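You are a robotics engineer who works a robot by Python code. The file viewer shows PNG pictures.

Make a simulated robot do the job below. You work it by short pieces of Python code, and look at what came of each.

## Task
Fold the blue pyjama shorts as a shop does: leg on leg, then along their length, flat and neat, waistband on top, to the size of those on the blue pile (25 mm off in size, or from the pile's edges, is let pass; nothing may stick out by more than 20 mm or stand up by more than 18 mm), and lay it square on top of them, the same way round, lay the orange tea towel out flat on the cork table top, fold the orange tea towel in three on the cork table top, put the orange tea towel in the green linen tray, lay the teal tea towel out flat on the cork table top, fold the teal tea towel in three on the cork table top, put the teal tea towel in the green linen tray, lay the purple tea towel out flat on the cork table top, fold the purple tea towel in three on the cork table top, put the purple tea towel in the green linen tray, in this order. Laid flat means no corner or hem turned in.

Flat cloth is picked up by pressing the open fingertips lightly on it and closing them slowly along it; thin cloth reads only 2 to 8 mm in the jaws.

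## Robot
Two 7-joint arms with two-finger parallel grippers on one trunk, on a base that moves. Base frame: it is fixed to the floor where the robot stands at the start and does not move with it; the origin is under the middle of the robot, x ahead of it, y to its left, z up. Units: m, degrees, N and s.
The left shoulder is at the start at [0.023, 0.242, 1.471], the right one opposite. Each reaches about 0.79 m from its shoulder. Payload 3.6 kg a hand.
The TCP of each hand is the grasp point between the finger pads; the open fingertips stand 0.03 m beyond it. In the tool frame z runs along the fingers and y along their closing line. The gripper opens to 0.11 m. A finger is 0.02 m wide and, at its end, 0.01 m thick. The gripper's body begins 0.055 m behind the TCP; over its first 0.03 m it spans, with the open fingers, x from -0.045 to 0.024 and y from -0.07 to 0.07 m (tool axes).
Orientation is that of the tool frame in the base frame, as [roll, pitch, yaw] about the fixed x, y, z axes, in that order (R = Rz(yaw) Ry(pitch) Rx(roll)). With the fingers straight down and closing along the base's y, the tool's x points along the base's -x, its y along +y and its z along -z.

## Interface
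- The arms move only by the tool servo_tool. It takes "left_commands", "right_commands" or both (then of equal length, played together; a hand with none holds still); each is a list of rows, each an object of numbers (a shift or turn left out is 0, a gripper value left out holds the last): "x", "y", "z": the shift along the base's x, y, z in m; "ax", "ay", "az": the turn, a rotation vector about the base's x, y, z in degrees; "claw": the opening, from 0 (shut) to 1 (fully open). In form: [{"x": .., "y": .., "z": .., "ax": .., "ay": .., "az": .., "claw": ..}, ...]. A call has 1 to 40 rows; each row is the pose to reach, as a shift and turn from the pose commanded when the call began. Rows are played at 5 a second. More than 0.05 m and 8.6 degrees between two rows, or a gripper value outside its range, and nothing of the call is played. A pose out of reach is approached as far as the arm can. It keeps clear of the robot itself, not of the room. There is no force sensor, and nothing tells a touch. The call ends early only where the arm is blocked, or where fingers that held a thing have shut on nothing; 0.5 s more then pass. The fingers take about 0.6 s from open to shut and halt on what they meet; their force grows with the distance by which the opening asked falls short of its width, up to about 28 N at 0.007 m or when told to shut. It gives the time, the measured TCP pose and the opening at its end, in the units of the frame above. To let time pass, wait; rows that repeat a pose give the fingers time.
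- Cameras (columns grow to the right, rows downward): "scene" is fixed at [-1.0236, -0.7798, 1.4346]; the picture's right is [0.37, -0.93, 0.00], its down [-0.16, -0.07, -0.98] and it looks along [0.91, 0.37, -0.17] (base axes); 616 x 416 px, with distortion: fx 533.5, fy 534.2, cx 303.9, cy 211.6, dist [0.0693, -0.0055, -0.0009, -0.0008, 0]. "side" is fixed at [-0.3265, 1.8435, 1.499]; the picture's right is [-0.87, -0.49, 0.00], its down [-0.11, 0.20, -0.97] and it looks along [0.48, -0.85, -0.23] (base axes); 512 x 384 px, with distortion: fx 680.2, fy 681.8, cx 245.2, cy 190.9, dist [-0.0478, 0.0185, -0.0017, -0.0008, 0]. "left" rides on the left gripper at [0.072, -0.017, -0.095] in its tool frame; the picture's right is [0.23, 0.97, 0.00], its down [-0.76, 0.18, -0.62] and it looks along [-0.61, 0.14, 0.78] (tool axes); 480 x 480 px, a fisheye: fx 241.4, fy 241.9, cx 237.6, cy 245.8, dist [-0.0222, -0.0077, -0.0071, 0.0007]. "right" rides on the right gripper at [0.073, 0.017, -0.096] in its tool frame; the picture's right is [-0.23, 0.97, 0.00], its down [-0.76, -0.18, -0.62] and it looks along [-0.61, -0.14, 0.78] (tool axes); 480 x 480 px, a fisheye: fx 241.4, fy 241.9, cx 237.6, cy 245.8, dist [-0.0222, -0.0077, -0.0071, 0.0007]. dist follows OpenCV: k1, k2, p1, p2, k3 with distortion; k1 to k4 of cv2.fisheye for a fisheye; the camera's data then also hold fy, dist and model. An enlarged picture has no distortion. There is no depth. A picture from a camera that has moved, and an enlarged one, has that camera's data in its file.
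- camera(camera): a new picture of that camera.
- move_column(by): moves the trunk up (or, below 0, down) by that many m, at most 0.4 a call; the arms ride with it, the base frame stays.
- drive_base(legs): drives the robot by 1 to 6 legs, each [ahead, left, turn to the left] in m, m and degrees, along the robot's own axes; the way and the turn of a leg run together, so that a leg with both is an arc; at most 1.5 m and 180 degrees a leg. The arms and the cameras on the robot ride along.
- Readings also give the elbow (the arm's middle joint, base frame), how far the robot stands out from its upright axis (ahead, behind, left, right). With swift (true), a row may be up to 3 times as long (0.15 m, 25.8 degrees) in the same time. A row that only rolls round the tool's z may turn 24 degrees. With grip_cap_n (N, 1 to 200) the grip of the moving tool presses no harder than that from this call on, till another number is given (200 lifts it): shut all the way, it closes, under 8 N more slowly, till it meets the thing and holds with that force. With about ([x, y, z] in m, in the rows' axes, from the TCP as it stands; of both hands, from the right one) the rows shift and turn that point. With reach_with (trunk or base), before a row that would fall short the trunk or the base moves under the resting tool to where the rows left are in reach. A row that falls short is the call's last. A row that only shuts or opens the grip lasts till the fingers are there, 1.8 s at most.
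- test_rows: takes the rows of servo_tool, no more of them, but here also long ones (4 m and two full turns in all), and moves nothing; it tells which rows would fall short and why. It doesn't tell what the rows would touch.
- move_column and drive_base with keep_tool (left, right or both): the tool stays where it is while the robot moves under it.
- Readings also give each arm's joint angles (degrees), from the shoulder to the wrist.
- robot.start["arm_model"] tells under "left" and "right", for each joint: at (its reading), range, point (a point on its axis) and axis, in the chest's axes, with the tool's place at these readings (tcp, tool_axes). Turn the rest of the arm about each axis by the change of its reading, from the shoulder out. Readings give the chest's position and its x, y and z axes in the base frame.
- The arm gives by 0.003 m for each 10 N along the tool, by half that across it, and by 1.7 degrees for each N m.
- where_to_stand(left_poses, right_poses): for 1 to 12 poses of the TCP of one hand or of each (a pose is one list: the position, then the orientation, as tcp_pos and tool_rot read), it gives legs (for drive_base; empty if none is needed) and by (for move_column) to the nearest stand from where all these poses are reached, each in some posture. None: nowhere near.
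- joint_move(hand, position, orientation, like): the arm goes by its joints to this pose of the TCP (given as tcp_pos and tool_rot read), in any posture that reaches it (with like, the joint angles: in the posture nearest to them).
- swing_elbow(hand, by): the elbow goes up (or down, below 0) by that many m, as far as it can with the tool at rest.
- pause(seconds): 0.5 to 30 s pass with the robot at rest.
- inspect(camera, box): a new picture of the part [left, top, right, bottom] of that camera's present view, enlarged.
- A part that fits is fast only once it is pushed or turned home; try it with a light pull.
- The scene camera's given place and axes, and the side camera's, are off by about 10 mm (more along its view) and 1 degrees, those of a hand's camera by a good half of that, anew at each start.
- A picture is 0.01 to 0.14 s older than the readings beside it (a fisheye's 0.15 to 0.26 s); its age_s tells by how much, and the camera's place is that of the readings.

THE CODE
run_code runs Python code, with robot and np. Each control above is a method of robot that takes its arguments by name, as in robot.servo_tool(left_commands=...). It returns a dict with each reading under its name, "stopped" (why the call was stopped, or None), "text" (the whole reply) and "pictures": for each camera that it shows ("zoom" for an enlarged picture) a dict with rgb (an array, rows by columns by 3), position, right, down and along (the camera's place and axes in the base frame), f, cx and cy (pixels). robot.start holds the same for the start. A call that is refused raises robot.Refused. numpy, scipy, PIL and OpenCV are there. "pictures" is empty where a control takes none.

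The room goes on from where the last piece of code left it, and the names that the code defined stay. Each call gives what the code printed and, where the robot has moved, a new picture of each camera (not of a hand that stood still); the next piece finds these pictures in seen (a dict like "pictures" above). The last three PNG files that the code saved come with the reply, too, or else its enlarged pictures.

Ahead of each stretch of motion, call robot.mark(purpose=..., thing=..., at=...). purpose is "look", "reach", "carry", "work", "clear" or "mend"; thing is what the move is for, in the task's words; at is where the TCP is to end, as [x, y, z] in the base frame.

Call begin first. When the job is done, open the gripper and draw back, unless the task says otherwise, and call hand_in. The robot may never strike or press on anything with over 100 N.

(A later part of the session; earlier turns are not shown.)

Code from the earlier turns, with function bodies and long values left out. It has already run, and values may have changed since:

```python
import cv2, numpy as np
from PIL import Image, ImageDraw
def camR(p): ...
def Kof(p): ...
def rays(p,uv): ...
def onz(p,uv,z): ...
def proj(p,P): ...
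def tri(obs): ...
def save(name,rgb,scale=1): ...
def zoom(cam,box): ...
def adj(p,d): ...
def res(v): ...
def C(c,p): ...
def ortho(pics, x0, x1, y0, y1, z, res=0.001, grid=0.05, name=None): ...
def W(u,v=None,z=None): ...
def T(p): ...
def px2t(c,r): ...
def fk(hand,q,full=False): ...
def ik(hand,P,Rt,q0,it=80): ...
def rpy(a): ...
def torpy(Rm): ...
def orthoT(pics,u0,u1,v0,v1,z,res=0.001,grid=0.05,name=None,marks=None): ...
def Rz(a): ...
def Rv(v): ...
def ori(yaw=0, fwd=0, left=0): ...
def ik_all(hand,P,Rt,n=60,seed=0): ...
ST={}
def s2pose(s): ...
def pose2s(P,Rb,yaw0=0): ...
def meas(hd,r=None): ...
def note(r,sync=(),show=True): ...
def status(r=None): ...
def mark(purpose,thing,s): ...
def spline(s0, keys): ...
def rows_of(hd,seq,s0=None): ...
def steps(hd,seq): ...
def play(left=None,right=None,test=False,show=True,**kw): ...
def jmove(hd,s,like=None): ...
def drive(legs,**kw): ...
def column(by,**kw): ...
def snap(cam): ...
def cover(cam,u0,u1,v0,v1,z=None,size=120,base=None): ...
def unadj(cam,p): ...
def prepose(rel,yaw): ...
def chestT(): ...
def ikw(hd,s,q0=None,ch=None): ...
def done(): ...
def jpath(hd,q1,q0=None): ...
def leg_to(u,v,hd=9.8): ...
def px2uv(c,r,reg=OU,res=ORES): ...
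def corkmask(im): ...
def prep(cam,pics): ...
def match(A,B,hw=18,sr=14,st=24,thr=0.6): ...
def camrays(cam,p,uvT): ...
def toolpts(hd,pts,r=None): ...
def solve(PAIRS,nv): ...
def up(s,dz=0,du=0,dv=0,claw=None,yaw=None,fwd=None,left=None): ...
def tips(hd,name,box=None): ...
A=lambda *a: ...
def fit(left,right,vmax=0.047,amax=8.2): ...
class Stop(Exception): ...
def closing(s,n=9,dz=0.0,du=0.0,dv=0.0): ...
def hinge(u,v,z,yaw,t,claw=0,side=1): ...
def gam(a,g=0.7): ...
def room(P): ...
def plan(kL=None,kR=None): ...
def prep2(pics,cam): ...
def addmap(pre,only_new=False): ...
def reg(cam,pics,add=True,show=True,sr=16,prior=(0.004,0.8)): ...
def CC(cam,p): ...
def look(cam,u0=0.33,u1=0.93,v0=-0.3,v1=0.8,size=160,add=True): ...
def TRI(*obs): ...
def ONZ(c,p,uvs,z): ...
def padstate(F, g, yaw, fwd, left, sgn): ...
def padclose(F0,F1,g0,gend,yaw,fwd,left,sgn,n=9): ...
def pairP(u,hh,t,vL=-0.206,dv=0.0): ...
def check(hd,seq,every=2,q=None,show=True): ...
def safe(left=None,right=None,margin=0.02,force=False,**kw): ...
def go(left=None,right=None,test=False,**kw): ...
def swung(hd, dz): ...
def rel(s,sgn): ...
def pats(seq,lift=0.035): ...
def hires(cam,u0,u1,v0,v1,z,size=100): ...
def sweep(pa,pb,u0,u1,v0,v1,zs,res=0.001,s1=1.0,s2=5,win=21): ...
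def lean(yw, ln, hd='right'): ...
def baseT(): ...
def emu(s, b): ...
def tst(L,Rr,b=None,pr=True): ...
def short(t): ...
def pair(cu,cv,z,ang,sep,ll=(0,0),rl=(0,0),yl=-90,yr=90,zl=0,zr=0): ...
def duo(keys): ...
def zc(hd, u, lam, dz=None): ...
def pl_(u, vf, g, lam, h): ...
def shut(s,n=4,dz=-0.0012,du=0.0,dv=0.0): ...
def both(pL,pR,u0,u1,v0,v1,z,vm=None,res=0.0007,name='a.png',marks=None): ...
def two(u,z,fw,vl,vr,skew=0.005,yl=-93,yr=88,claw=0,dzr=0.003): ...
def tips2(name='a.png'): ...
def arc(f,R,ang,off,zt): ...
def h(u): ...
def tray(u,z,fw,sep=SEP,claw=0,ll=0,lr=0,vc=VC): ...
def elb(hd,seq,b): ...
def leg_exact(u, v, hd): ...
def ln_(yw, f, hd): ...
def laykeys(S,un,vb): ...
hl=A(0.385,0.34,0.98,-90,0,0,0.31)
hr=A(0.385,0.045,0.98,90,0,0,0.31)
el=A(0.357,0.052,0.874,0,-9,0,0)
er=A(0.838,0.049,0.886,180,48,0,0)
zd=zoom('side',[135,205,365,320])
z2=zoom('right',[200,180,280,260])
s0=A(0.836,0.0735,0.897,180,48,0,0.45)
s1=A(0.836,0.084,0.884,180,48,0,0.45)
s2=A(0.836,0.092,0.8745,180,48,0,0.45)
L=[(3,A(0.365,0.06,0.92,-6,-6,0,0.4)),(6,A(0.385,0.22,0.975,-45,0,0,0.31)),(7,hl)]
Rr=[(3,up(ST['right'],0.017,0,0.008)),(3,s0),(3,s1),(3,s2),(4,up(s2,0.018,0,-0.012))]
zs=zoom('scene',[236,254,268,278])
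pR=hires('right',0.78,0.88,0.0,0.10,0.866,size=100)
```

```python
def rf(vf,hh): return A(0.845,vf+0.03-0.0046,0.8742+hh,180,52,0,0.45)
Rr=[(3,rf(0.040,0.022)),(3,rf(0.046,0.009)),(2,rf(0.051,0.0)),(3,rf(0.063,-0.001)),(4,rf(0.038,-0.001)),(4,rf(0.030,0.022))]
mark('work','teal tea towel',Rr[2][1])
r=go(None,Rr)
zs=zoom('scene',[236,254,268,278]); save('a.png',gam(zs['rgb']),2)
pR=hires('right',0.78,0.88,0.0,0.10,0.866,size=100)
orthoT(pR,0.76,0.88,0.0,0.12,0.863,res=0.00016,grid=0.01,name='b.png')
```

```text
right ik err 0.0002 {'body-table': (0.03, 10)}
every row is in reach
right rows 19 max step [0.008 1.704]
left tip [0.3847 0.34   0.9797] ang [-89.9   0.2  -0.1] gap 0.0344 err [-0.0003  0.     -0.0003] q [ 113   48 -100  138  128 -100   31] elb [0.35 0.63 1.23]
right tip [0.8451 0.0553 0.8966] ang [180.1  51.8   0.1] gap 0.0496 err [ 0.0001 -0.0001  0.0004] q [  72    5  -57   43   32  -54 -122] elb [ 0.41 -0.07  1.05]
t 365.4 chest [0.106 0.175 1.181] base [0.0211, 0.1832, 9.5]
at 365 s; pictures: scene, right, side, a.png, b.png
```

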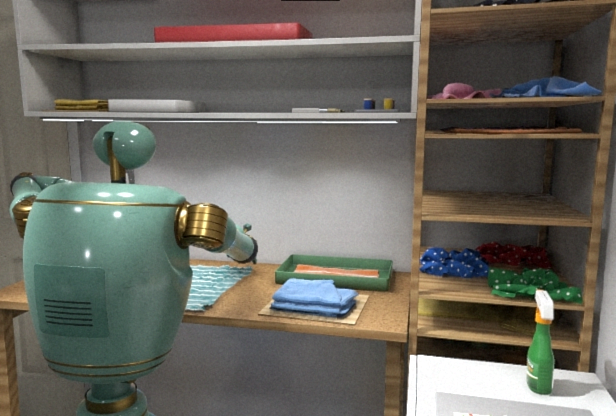

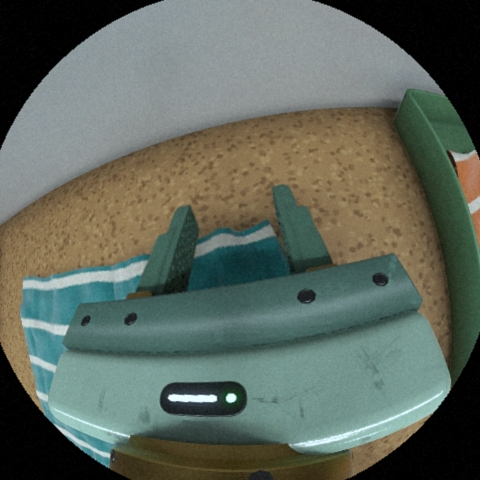

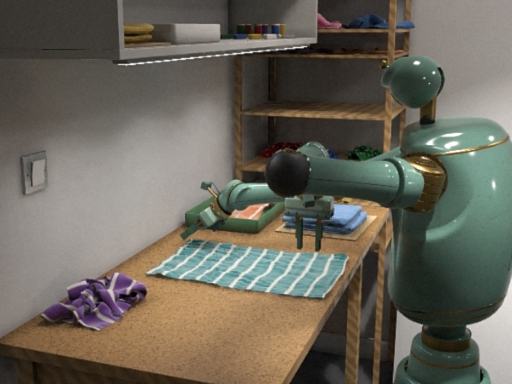

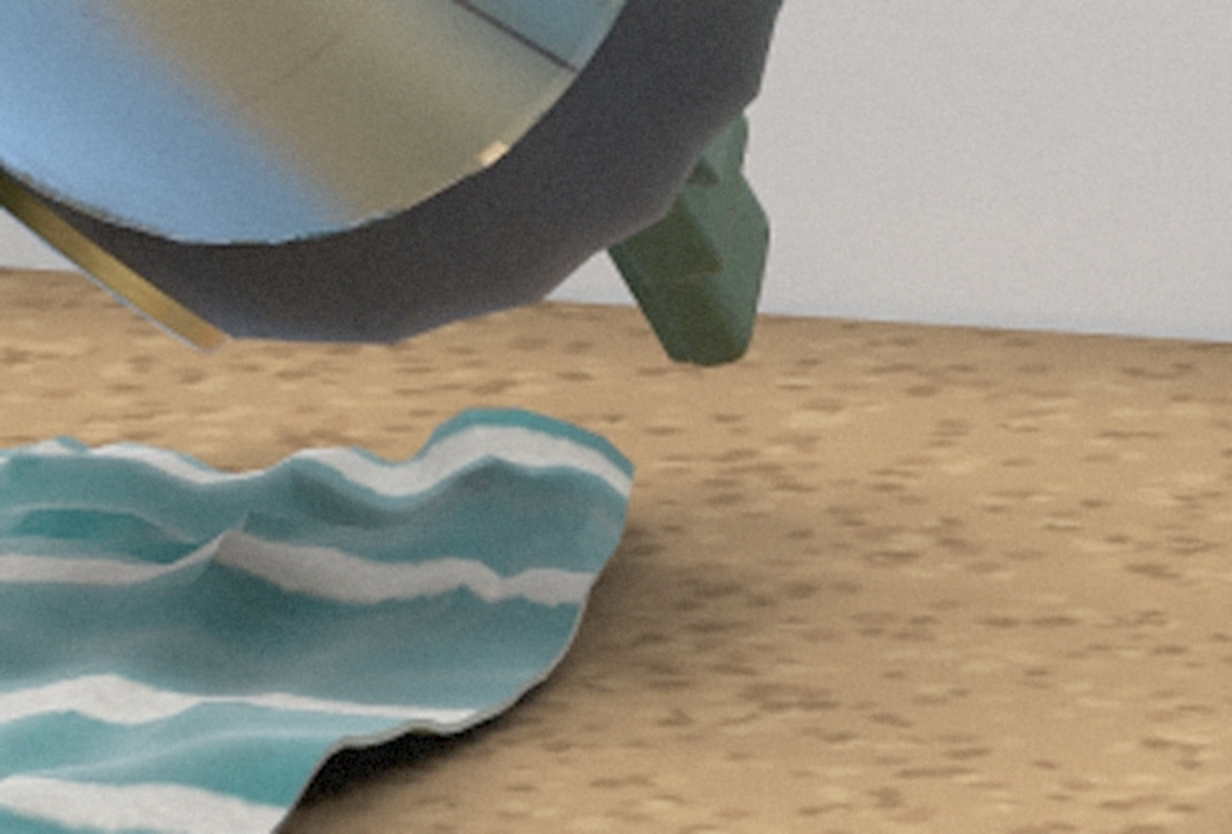

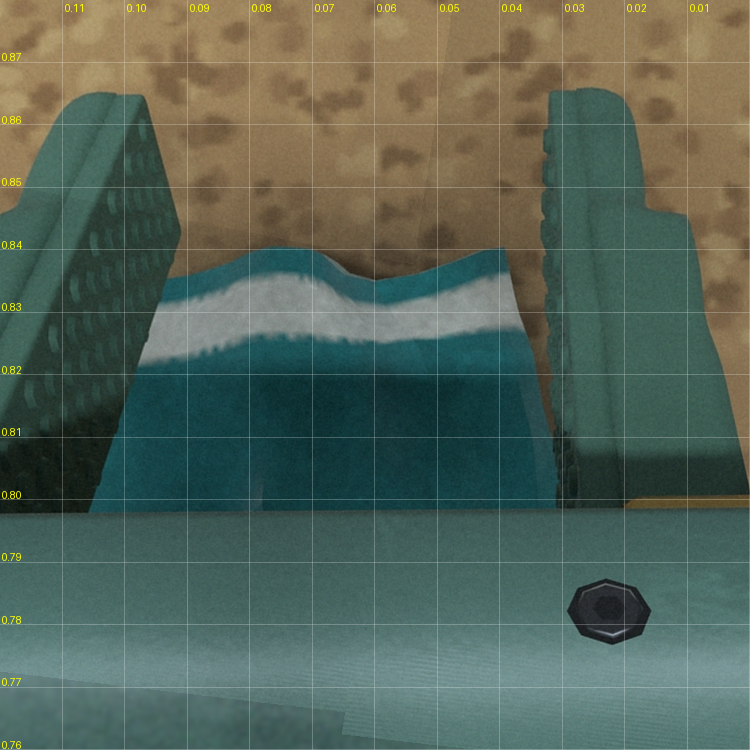

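```python
mark('reach','teal tea towel',hr)
r=go(None,[(3,A(0.81,0.04,0.935,174,44,0,0.4)),(7,A(0.60,0.02,0.985,135,12,0,0.31)),(7,hr)])
pL=look('left',0.32,0.88,0.2,0.47,size=120); pR=look('right',0.32,0.88,-0.1,0.2,size=120)
both(pL,pR,0.30,0.88,-0.04,0.44,0.863,name='a.png')
zd=zoom('side',[135,205,365,320]); save('b.png',zd['rgb'],2)
pL=hires('left',0.31,0.41,0.32,0.42,0.863,size=100); pR=hires('right',0.31,0.41,0.0,0.1,0.863,size=100)
orthoT(pL,0.31,0.41,0.32,0.42,0.863,res=0.0002,grid=0.02,name='t1.png'); orthoT(pR,0.31,0.41,0.0,0.10,0.863,res=0.0002,grid=0.02,name='t2.png')
def join(name):
    import os; a,b=np.array(Image.open('t1.png')),np.array(Image.open('t2.png')); n=min(len(a),len(b)); Image.fromarray(np.hstack([a[:n],b[:n]])).save(name); os.remove('t1.png'); os.remove('t2.png')
join('c.png')
```

```text
every row is in reach
right rows 18 max step [0.037 8.159]
left tip [0.3847 0.34   0.9796] ang [-89.9   0.2  -0.1] gap 0.0344 err [-0.0003  0.     -0.0004] q [ 113   48 -100  138  128 -101   31] elb [0.35 0.63 1.23]
right tip [0.3853 0.0445 0.9808] ang [90.   0.  -0.1] gap 0.0342 err [ 0.0003 -0.0005  0.0008] q [  93   38  -78  135  135 -123   48] elb [ 0.38 -0.24  1.16]
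t 369.5 chest [0.107 0.175 1.18 ] base [0.0211, 0.1832, 9.5]
left reg n 199 med 0.05 mm; rot [-0.04  0.26 -0.03] true-told tip mm [-3.9 -1.5  2.3]
right reg n 146 med 0.11 mm; rot [0.22 0.12 0.34] true-told tip mm [-3.5 -0.3 -0. ]
at 370 s; pictures: scene, right, side, a.png, b.png, c.png
```

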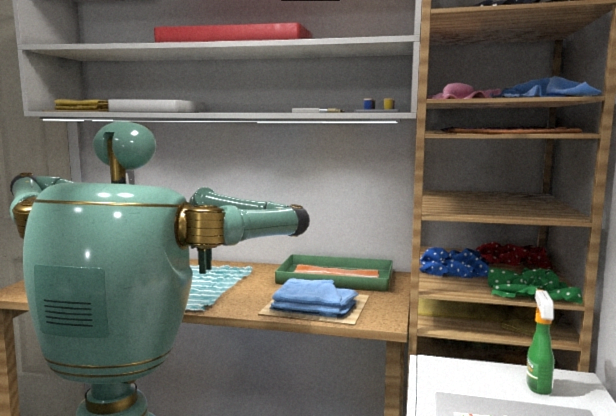

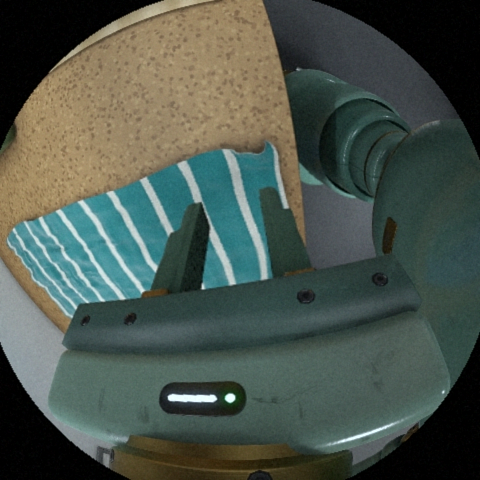

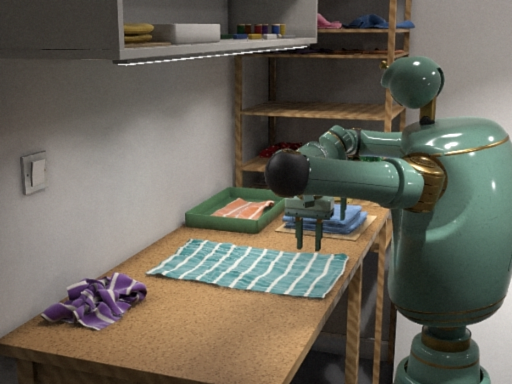

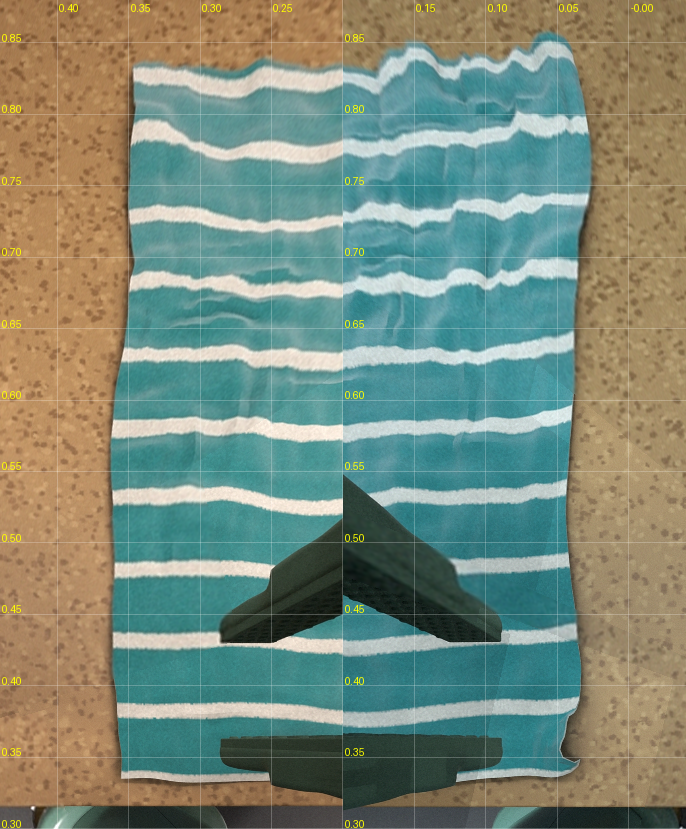

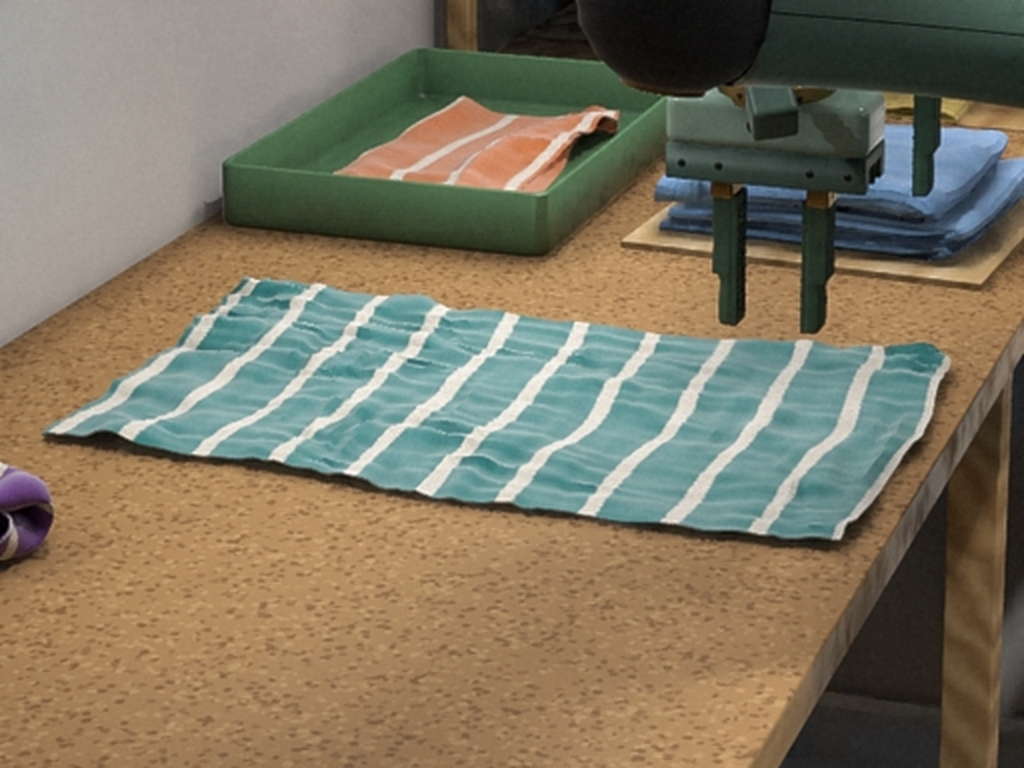

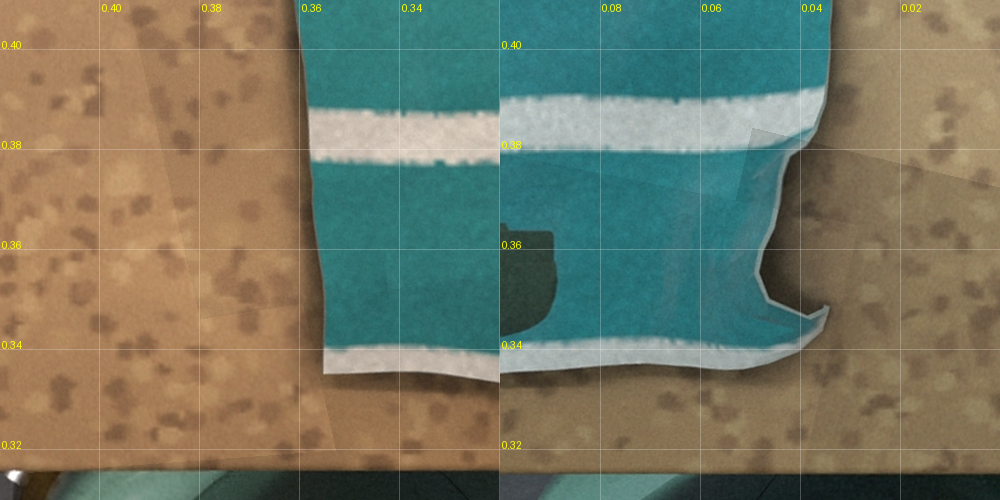

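```python
gl=A(0.352,0.3445,0.8592,-91,1.3,0,0.31); gr=A(0.3525,0.063,0.862,91,1.0,0,0.31)
mark('reach','teal tea towel',gl)
r=go([(5,up(gl,0.025,0.001)),(4,gl)],[(5,up(gr,0.025,0.001)),(4,gr)])
tips2()
```

```text
left ik err 0.005 {}
every row is in reach
left rows 9 max step [0.024 0.427]
right rows 9 max step [0.024 0.368]
left tip [0.3516 0.3444 0.8606] ang [-91.    1.3  -0.1] gap 0.0344 err [-0.0004 -0.0001  0.0014] q [  93   48 -108  142   96  -95   36] elb [0.36 0.63 1.14]
right tip [0.3522 0.0623 0.8632] ang [90.8  1.1 -0.1] gap 0.0342 err [-0.0003 -0.0007  0.0012] q [  72   35  -86  137  107 -121   50] elb [ 0.37 -0.22  1.06]
t 371.8 chest [0.106 0.175 1.18 ] base [0.0211, 0.1832, 9.5]
at 372 s; pictures: scene, right, left, side, a.png
```

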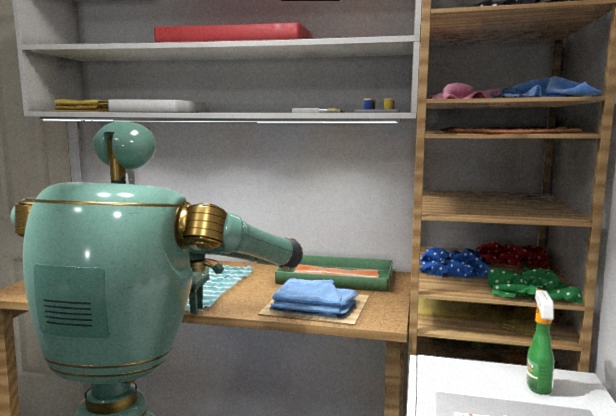

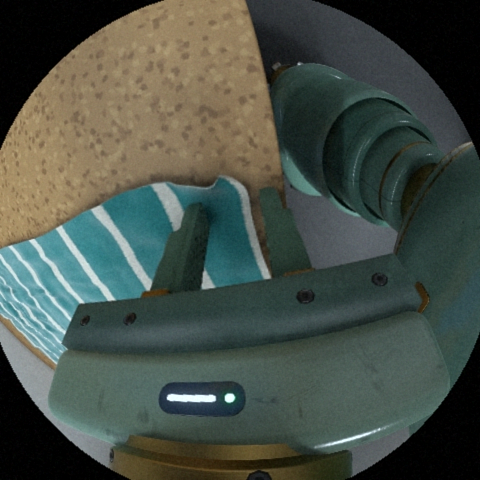

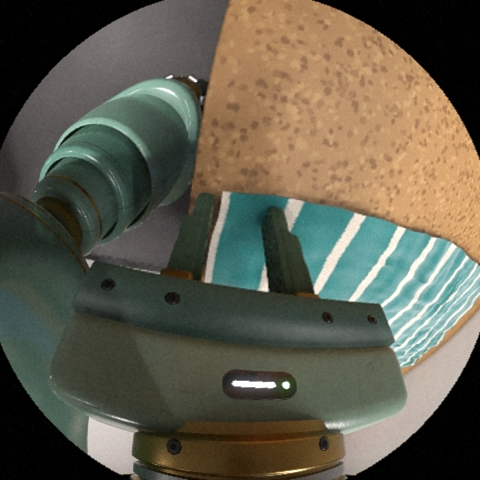

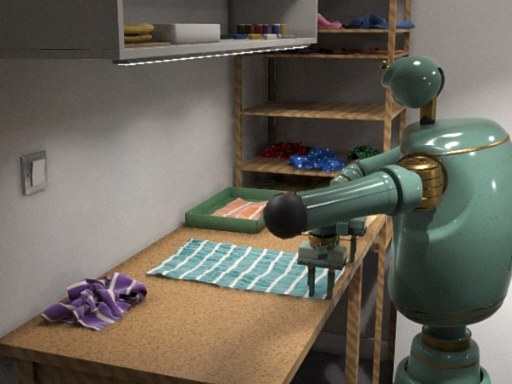

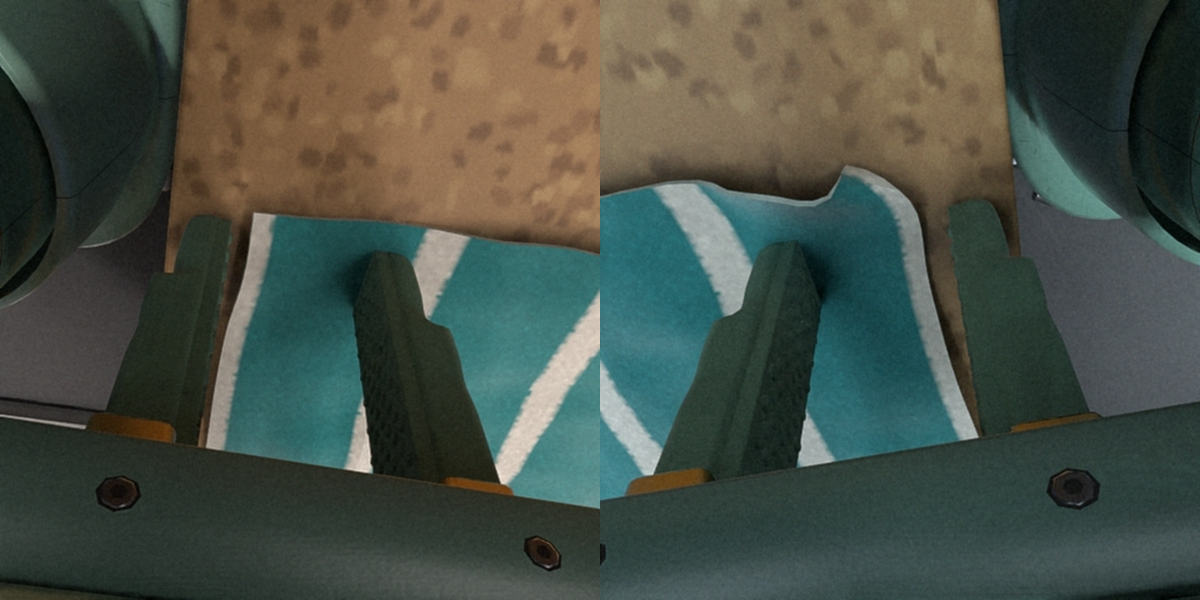

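```python
r=safe(shut(ST['left'],3,dz=-0.0008,du=0.003),shut(ST['right'],3,dz=-0.001,du=0.003))
tips2()
```

```text
every row is in reach
left rows 5 max step [0.001 0.   ]
right rows 5 max step [0.001 0.   ]
left tip [0.3548 0.3439 0.8609] ang [-91.    1.6   0.1] gap 0.0022 err [-0.0002 -0.0006  0.0025] q [  93   48 -108  142   96  -95   35] elb [0.36 0.63 1.14]
right tip [0.3541 0.0637 0.8654] ang [91.1  0.9  0.1] gap 0.0076 err [-0.0014  0.0007  0.0044] q [  72   35  -86  136  107 -121   49] elb [ 0.37 -0.22  1.06]
t 377.7 chest [0.105 0.175 1.18 ] base [0.0211, 0.1832, 9.5]
at 378 s; pictures: scene, right, left, side, a.png
```

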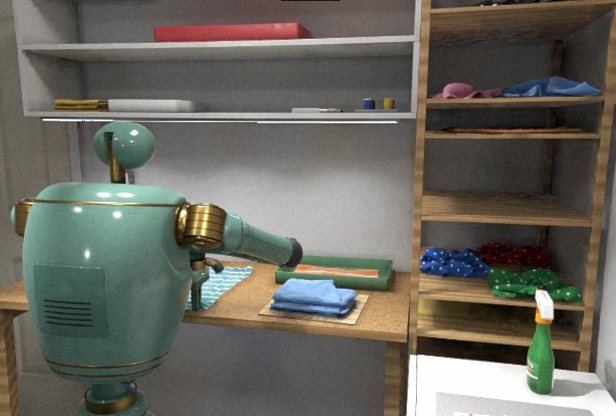

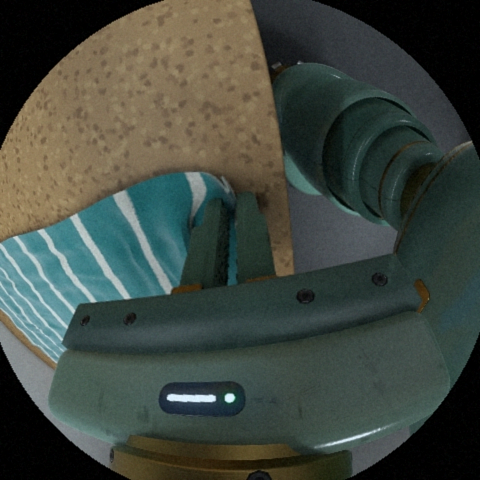

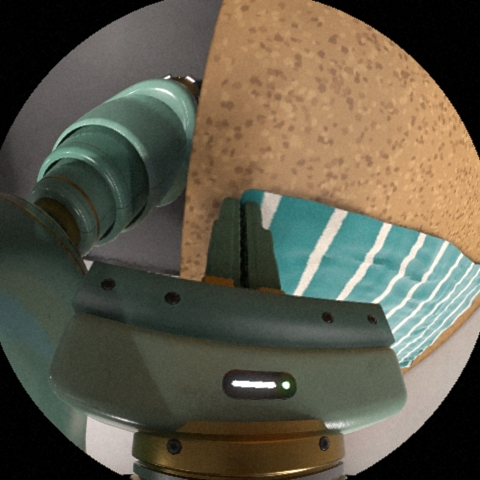

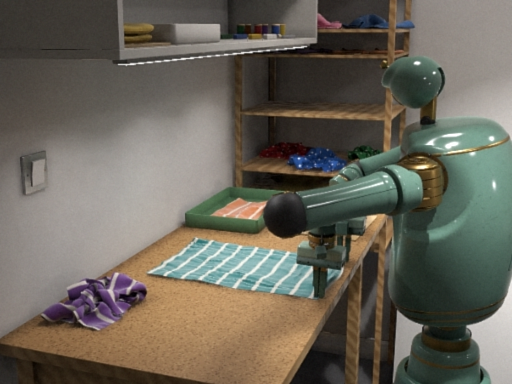

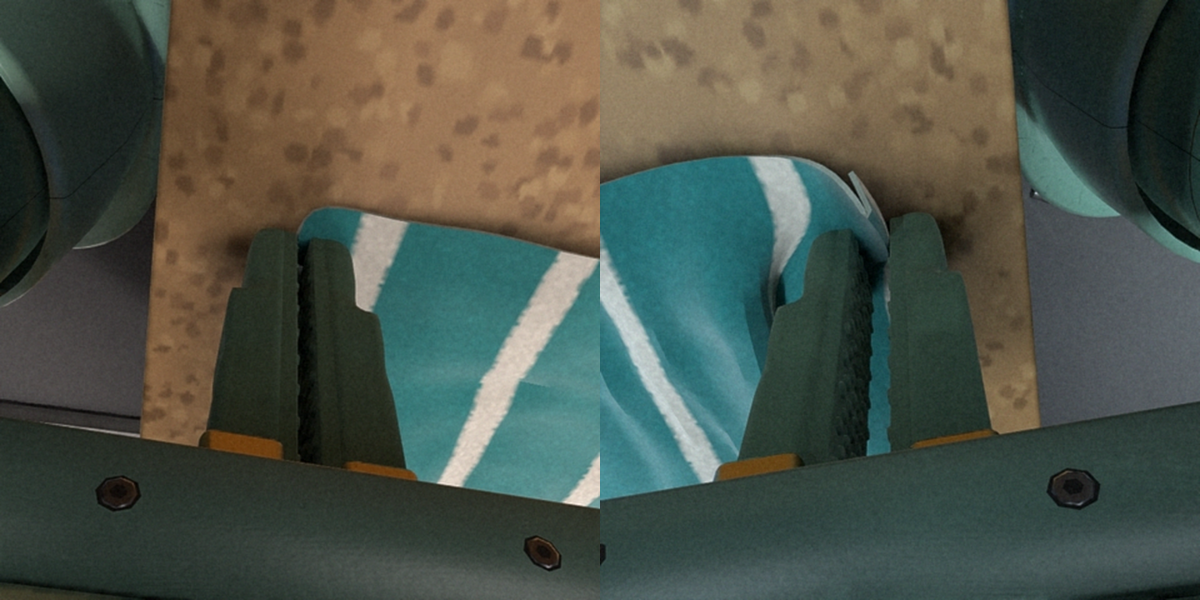

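```python
mark('work','teal tea towel',A(0.365,0.343,1.085,-91,0,0,0))
r=go([(3,up(ST['left'],0.035,0.001,fwd=0.5))],[(3,up(ST['right'],0.035,0.001,fwd=0.5))])
tips2()
zs=zoom('scene',[180,275,240,318]); save('c.png',zs['rgb'],2)
```

```text
every row is in reach
left rows 3 max step [0.015 0.338]
right rows 3 max step [0.015 0.211]
left tip [0.3555 0.3444 0.8933] ang [-91.    0.5  -0.3] gap 0.0022 err [-0.0005 -0.0001 -0.0001] q [  99   48 -106  143  105  -96   35] elb [0.36 0.63 1.17]
right tip [0.3571 0.0626 0.8965] ang [91.   0.4 -0.1] gap 0.0026 err [ 0.0006 -0.0004  0.0005] q [  78   35  -84  138  116 -122   51] elb [ 0.38 -0.22  1.08]
t 379.3 chest [0.106 0.175 1.18 ] base [0.0211, 0.1832, 9.5]
at 379 s; pictures: scene, right, left, side, a.png, c.png
```

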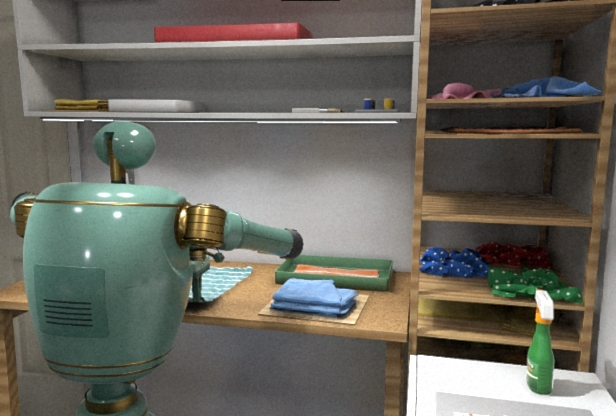

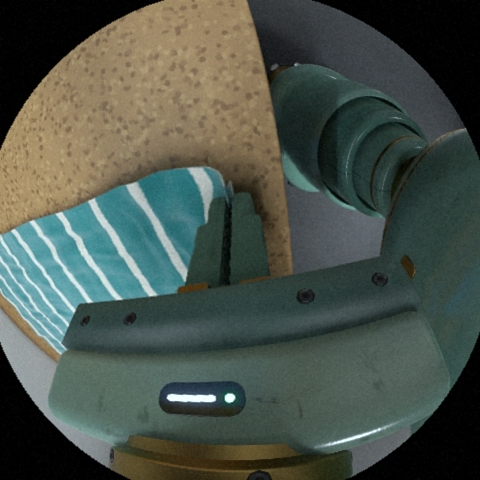

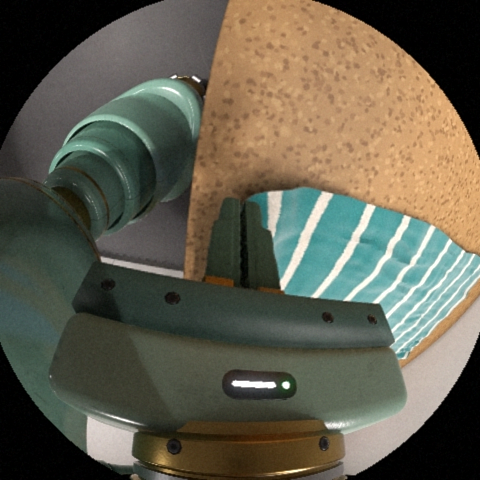

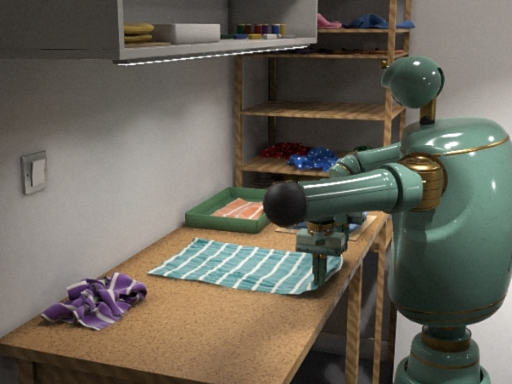

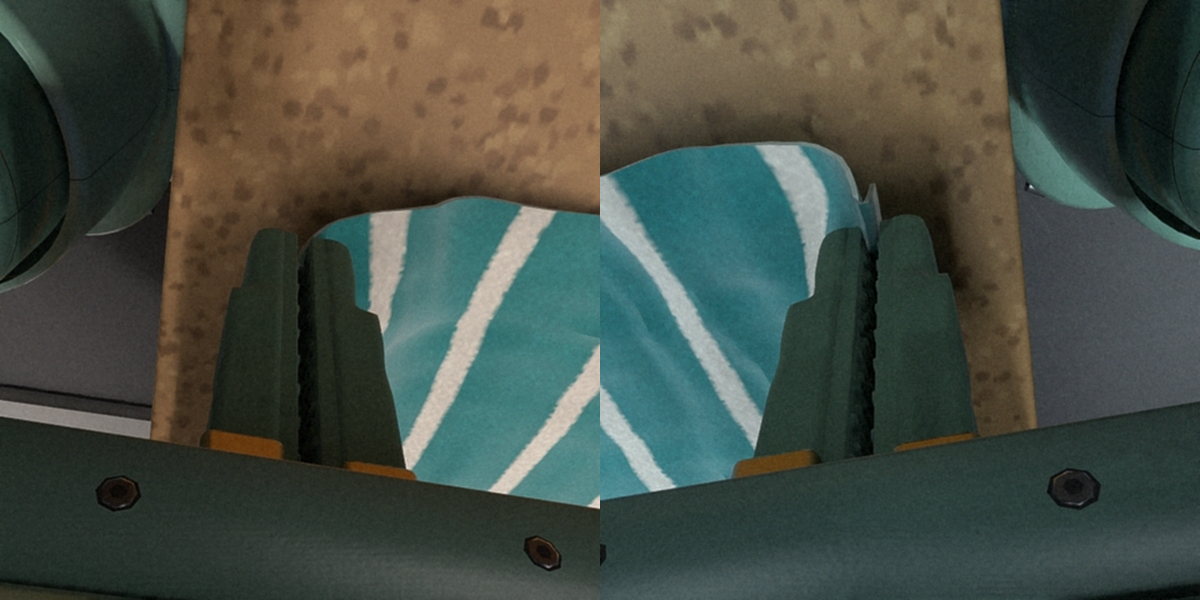

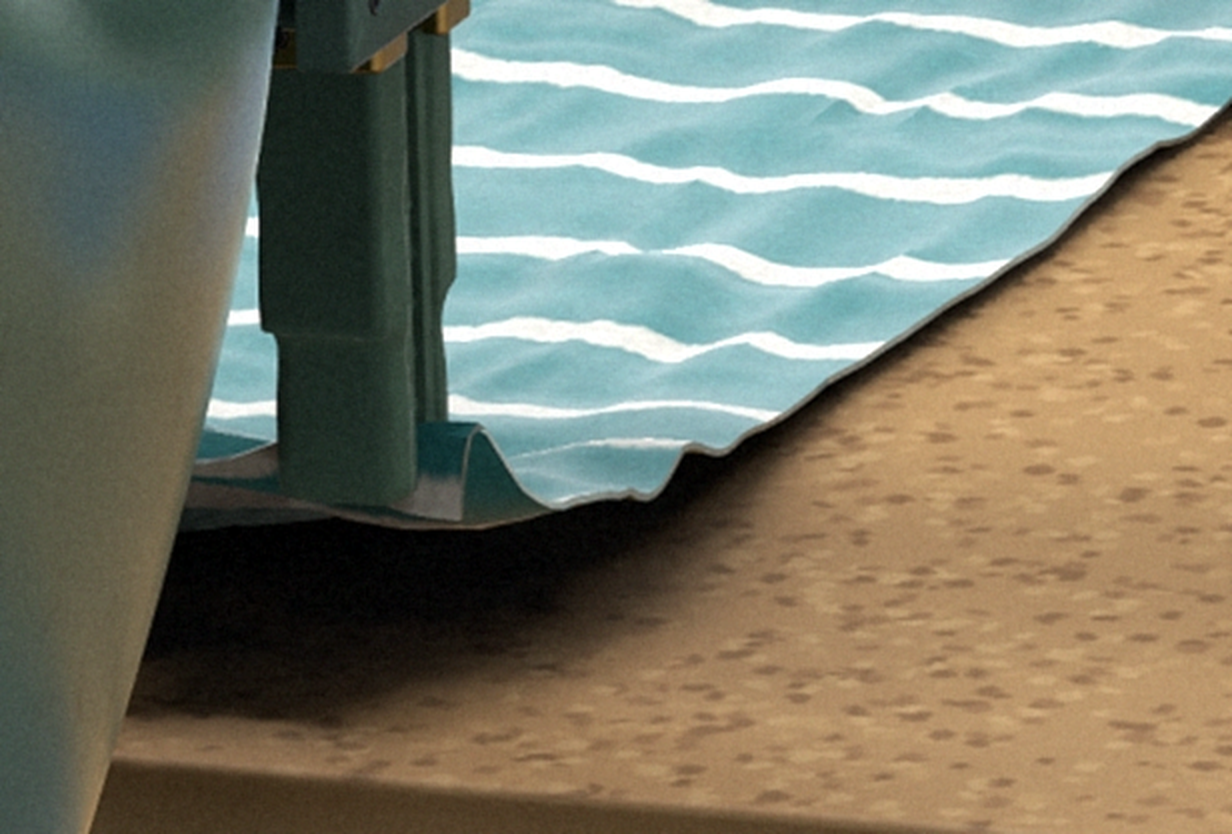

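```python
l1=A(0.368,0.3445,1.085,-91,0,0,0); r1=A(0.368,0.061,1.087,91,0,0,0)
r=go([(8,l1)],[(8,r1)])
pL=look('left',0.40,0.88,0.2,0.47,size=120); pR=look('right',0.40,0.88,-0.1,0.2,size=120)
both(pL,pR,0.45,0.80,-0.01,0.41,0.863,res=0.0005)
```

```text
left ik err 0.0051 {}
every row is in reach
left rows 8 max step [0.031 0.081]
right rows 8 max step [0.031 0.081]
left tip [0.3672 0.3445 1.0851] ang [-91.   -0.   -0.2] gap 0.0022 err [-0.0008  0.      0.0001] q [ 131   49  -94  136  153 -108   30] elb [0.32 0.63 1.3 ]
right tip [0.3684 0.0614 1.0874] ang [91.1 -0.   0.1] gap 0.0026 err [0.0004 0.0004 0.0004] q [ 112   34  -74  130  157 -124   52] elb [ 0.39 -0.22  1.25]
t 381.4 chest [0.106 0.175 1.18 ] base [0.0211, 0.1832, 9.5]
left reg n 307 med 0.06 mm; rot [ 0.05  0.24 -0.04] true-told tip mm [-3.6 -1.1  1.8]
right reg n 263 med 0.12 mm; rot [0.11 0.21 0.27] true-told tip mm [-2.9 -0.3 -0.5]
at 381 s; pictures: scene, right, left, side, a.png
```

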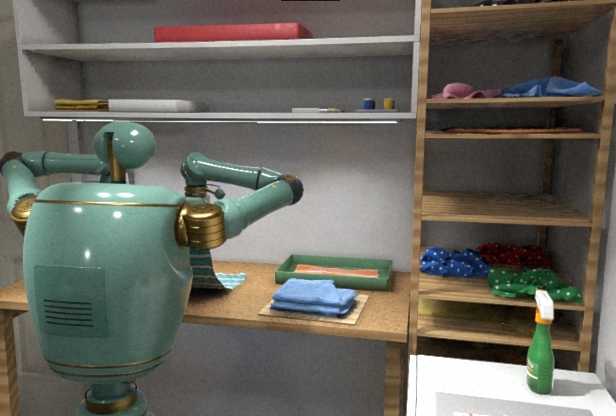

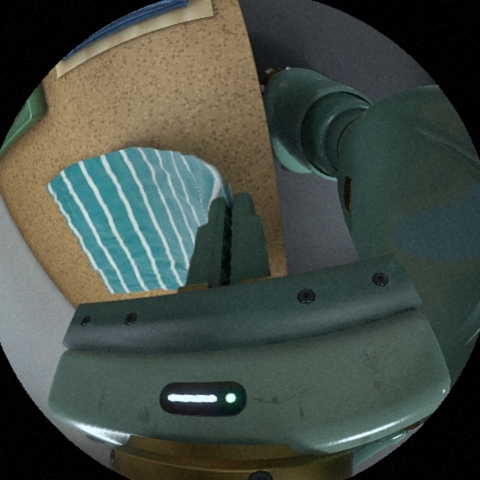

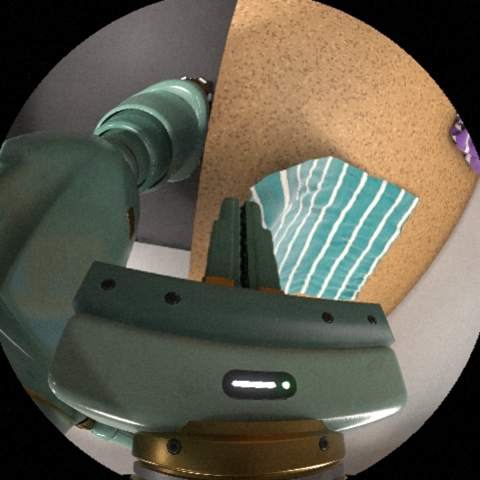

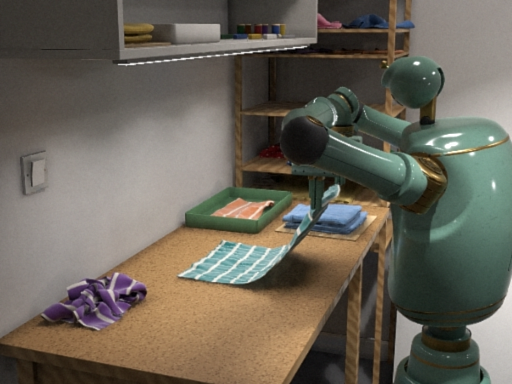

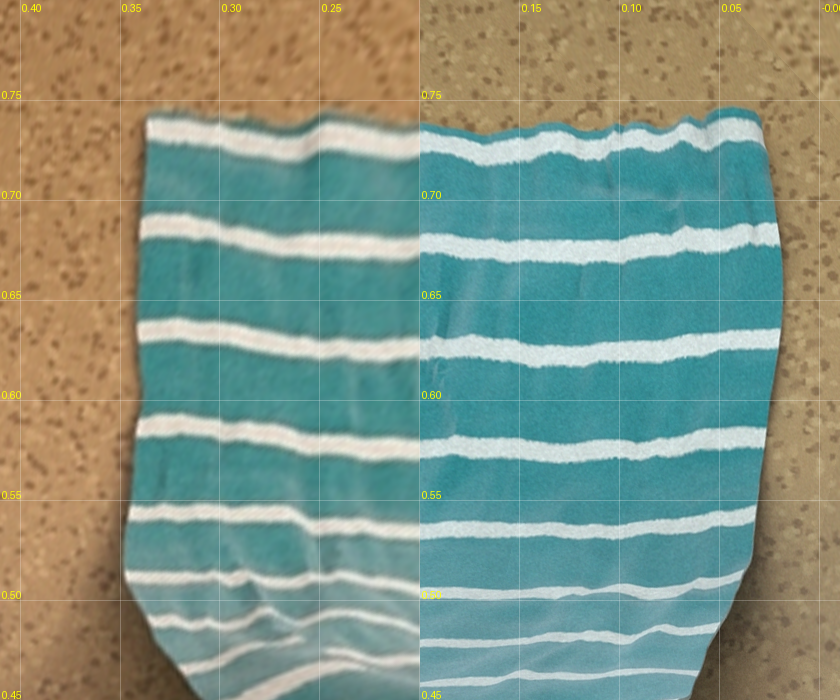

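```python
def fold_keys(fl,Rl,fr,Rr_,vl,vr,yl,yr,spec,off=0.0035):
    s0l,s0r=ST['left'],ST['right']; K=[]
    for n,ang,dr,fw,tt in spec:
        ul,zl=arc(fl,Rl+dr,ang,off,0.863); ur,zr=arc(fr,Rr_+dr,ang,off,0.866)
        K.append((n,(A(ul,s0l[1]+tt*(vl-s0l[1]),zl,s0l[3]+tt*(yl-s0l[3]),fw,0,0),A(ur,s0r[1]+tt*(vr-s0r[1]),zr,s0r[3]+tt*(yr-s0r[3]),fw,0,0))))
    return K
SPEC1=((6,92,-0.002,-3,0.3),(4,60,-0.009,-15,0.6),(3,30,-0.008,-28,0.9),(3,5.5,-0.002,-38,1.0))
K=fold_keys(0.398,0.130,0.392,0.130,0.3385,0.054,-91,89,SPEC1)
for n,p in K: print(np.round(p[0],3),np.round(p[1],3))
mark('work','teal tea towel',K[-1][1][0])
r=go(*duo(K))
zd=zoom('side',[170,225,320,315]); save('a.png',zd['rgb'],2)
pL=look('left',0.34,0.80,0.2,0.47,size=120); pR=look('right',0.34,0.80,-0.1,0.17,size=120)
both(pL,pR,0.36,0.78,-0.02,0.39,0.865,name='b.png',res=0.0005)
```

```text
[  0.397   0.343   0.991 -91.     -3.      0.      0.   ] [ 0.391  0.059  0.994 90.4   -3.     0.     0.   ]
[  0.462   0.341   0.968 -91.    -15.      0.      0.   ] [  0.456   0.057   0.971  89.8   -15.      0.      0.   ]
[  0.507   0.339   0.924 -91.    -28.      0.      0.   ] [  0.501   0.055   0.927  89.2   -28.      0.      0.   ]
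[  0.529   0.338   0.875 -91.    -38.      0.      0.   ] [  0.523   0.054   0.878  89.    -38.      0.      0.   ]
left ik err 0.0004 {'body-table': (0.039, 15)}
right ik err 0.0001 {'body-table': (0.042, 15)}
every row is in reach
left rows 16 max step [0.025 4.627]
right rows 16 max step [0.025 4.633]
left tip [0.5287 0.3388 0.8743] ang [-91.2 -37.9  -0.2] gap 0.002 err [-0.0002  0.0003 -0.0009] q [  93   18 -106   56  164 -128   -9] elb [0.43 0.49 1.14]
right tip [0.5236 0.054  0.8785] ang [ 88.9 -38.    0.1] gap 0.0026 err [ 0.0007 -0.      0.0002] q [  84   13  -85   54  159 -144   11] elb [ 0.42 -0.11  1.1 ]
t 385.1 chest [0.106 0.175 1.181] base [0.0211, 0.1832, 9.5]
left reg n 78 med 0.06 mm; rot [-0.36  0.27  0.08] true-told tip mm [-1.7 -2.6  1.8]
right reg n 68 med 0.09 mm; rot [0.03 0.22 0.21] true-told tip mm [-2.6  0.8 -1.9]
at 385 s; pictures: scene, right, left, side, a.png, b.png
```

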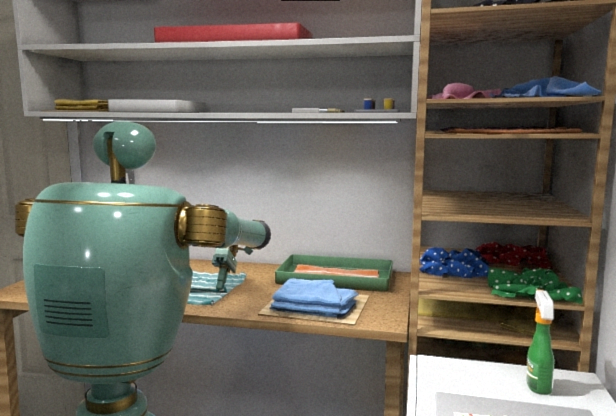

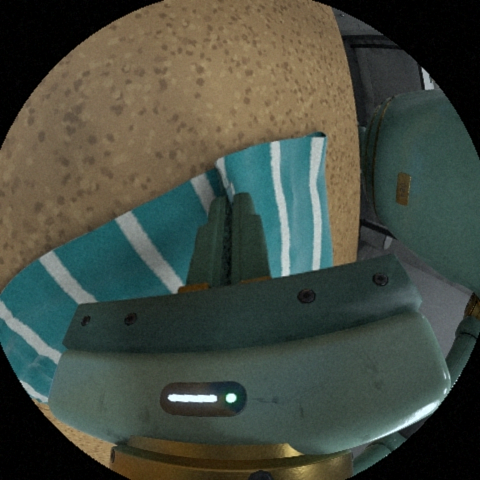

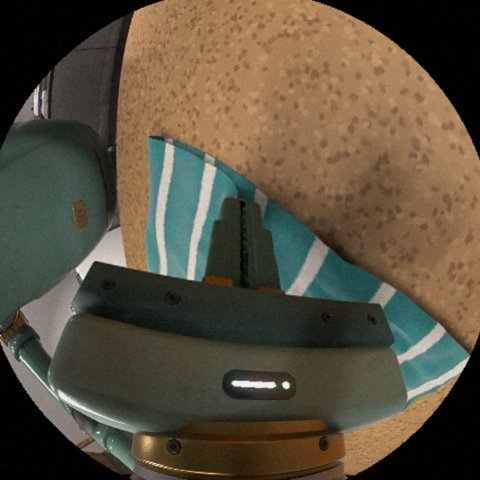

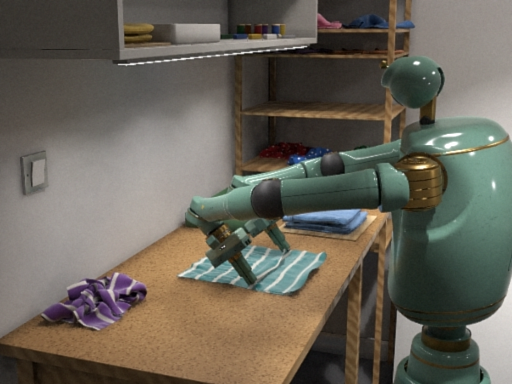

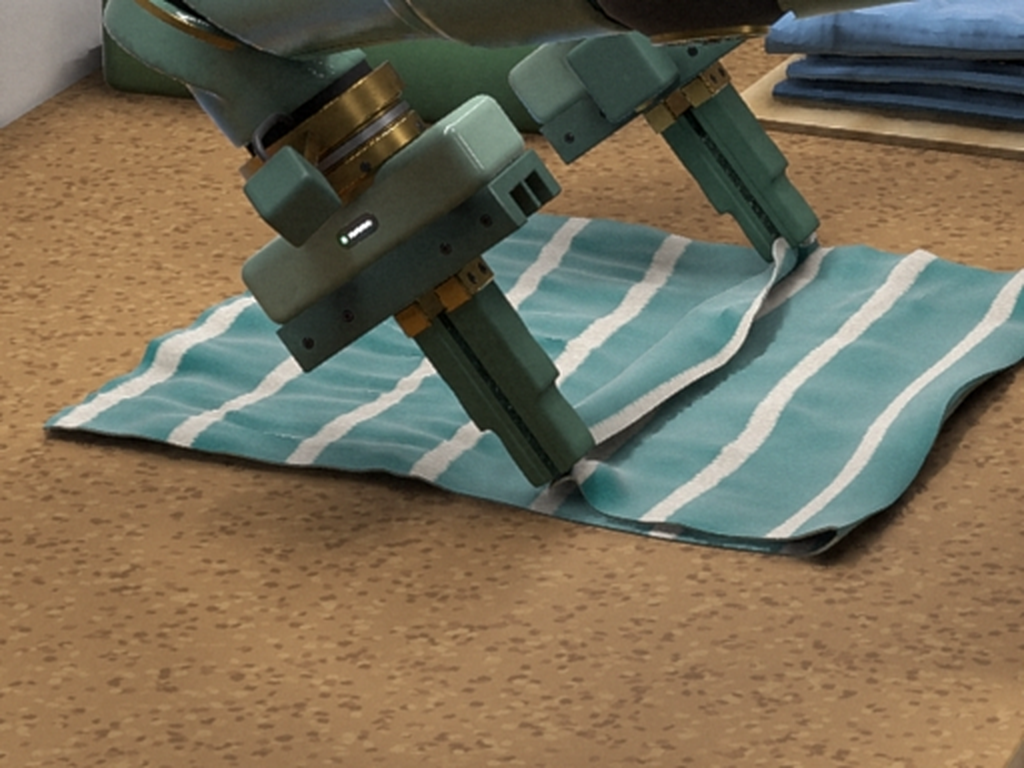

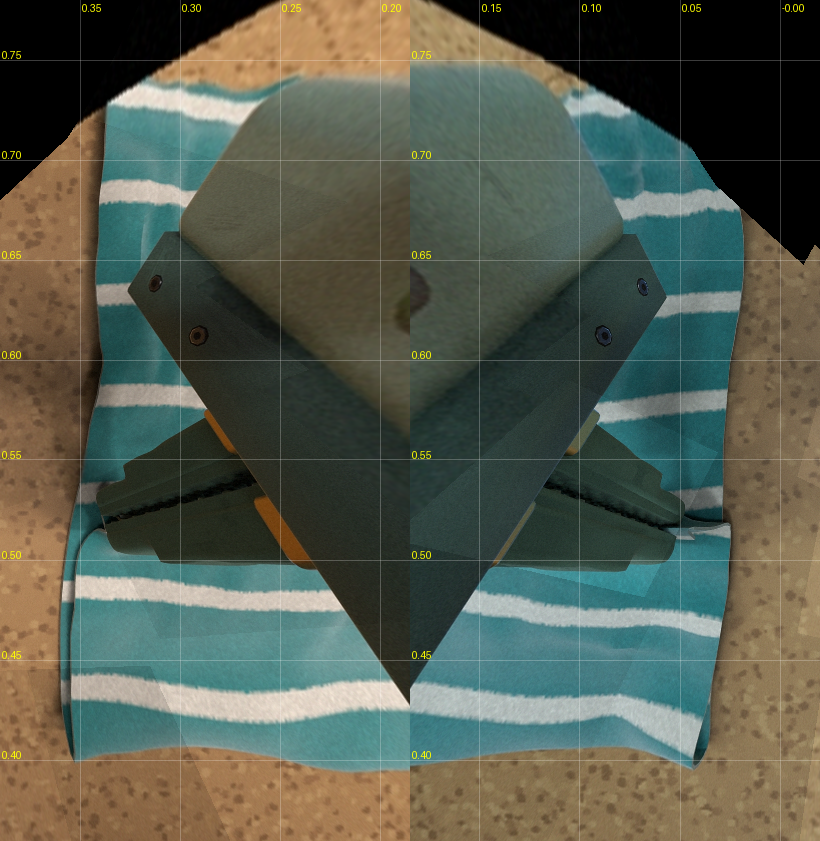

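```python
def P2(u,z,fw,dv=0.0): return A(u+0.002,0.3405+dv,z,-91,fw,0,0),A(u,0.055-dv,z+0.003,89,fw,0,0)
K=[(4,P2(0.485,0.955,-22)),(4,P2(0.41,0.995,-6)),(3,P2(0.378,0.972,-4)),(3,P2(0.415,0.966,-10)),(3,P2(0.475,0.935,-25)),(4,P2(0.527,0.878,-38))]
mark('mend','teal tea towel',K[-1][1][0])
r=go(*duo(K))
zd=zoom('side',[170,225,320,315]); save('a.png',zd['rgb'],2)
pL=hires('left',0.36,0.78,0.2,0.39,0.865,size=120); pR=hires('right',0.36,0.78,-0.02,0.17,0.865,size=120)
both(pL,pR,0.36,0.78,-0.02,0.39,0.865,name='b.png',res=0.0005)
```

```text
left ik err 0.0007 {'body-table': (0.042, 20)}
right ik err 0.0001 {'body-table': (0.044, 20)}
every row is in reach
left rows 21 max step [0.028 5.703]
right rows 21 max step [0.028 5.703]
left tip [0.5287 0.34   0.8773] ang [-90.9 -38.1  -0. ] gap 0.002 err [-0.0003 -0.0005 -0.0007] q [  92   19 -105   56  164 -129   -7] elb [0.43 0.49 1.14]
right tip [0.5273 0.0549 0.8804] ang [ 89.3 -38.1  -0.1] gap 0.0026 err [ 0.0003 -0.0001 -0.0006] q [  84   12  -86   52  160 -144   10] elb [ 0.43 -0.1   1.1 ]
t 390.2 chest [0.107 0.175 1.18 ] base [0.0211, 0.1832, 9.5]
at 390 s; pictures: scene, right, side, a.png, b.png
```

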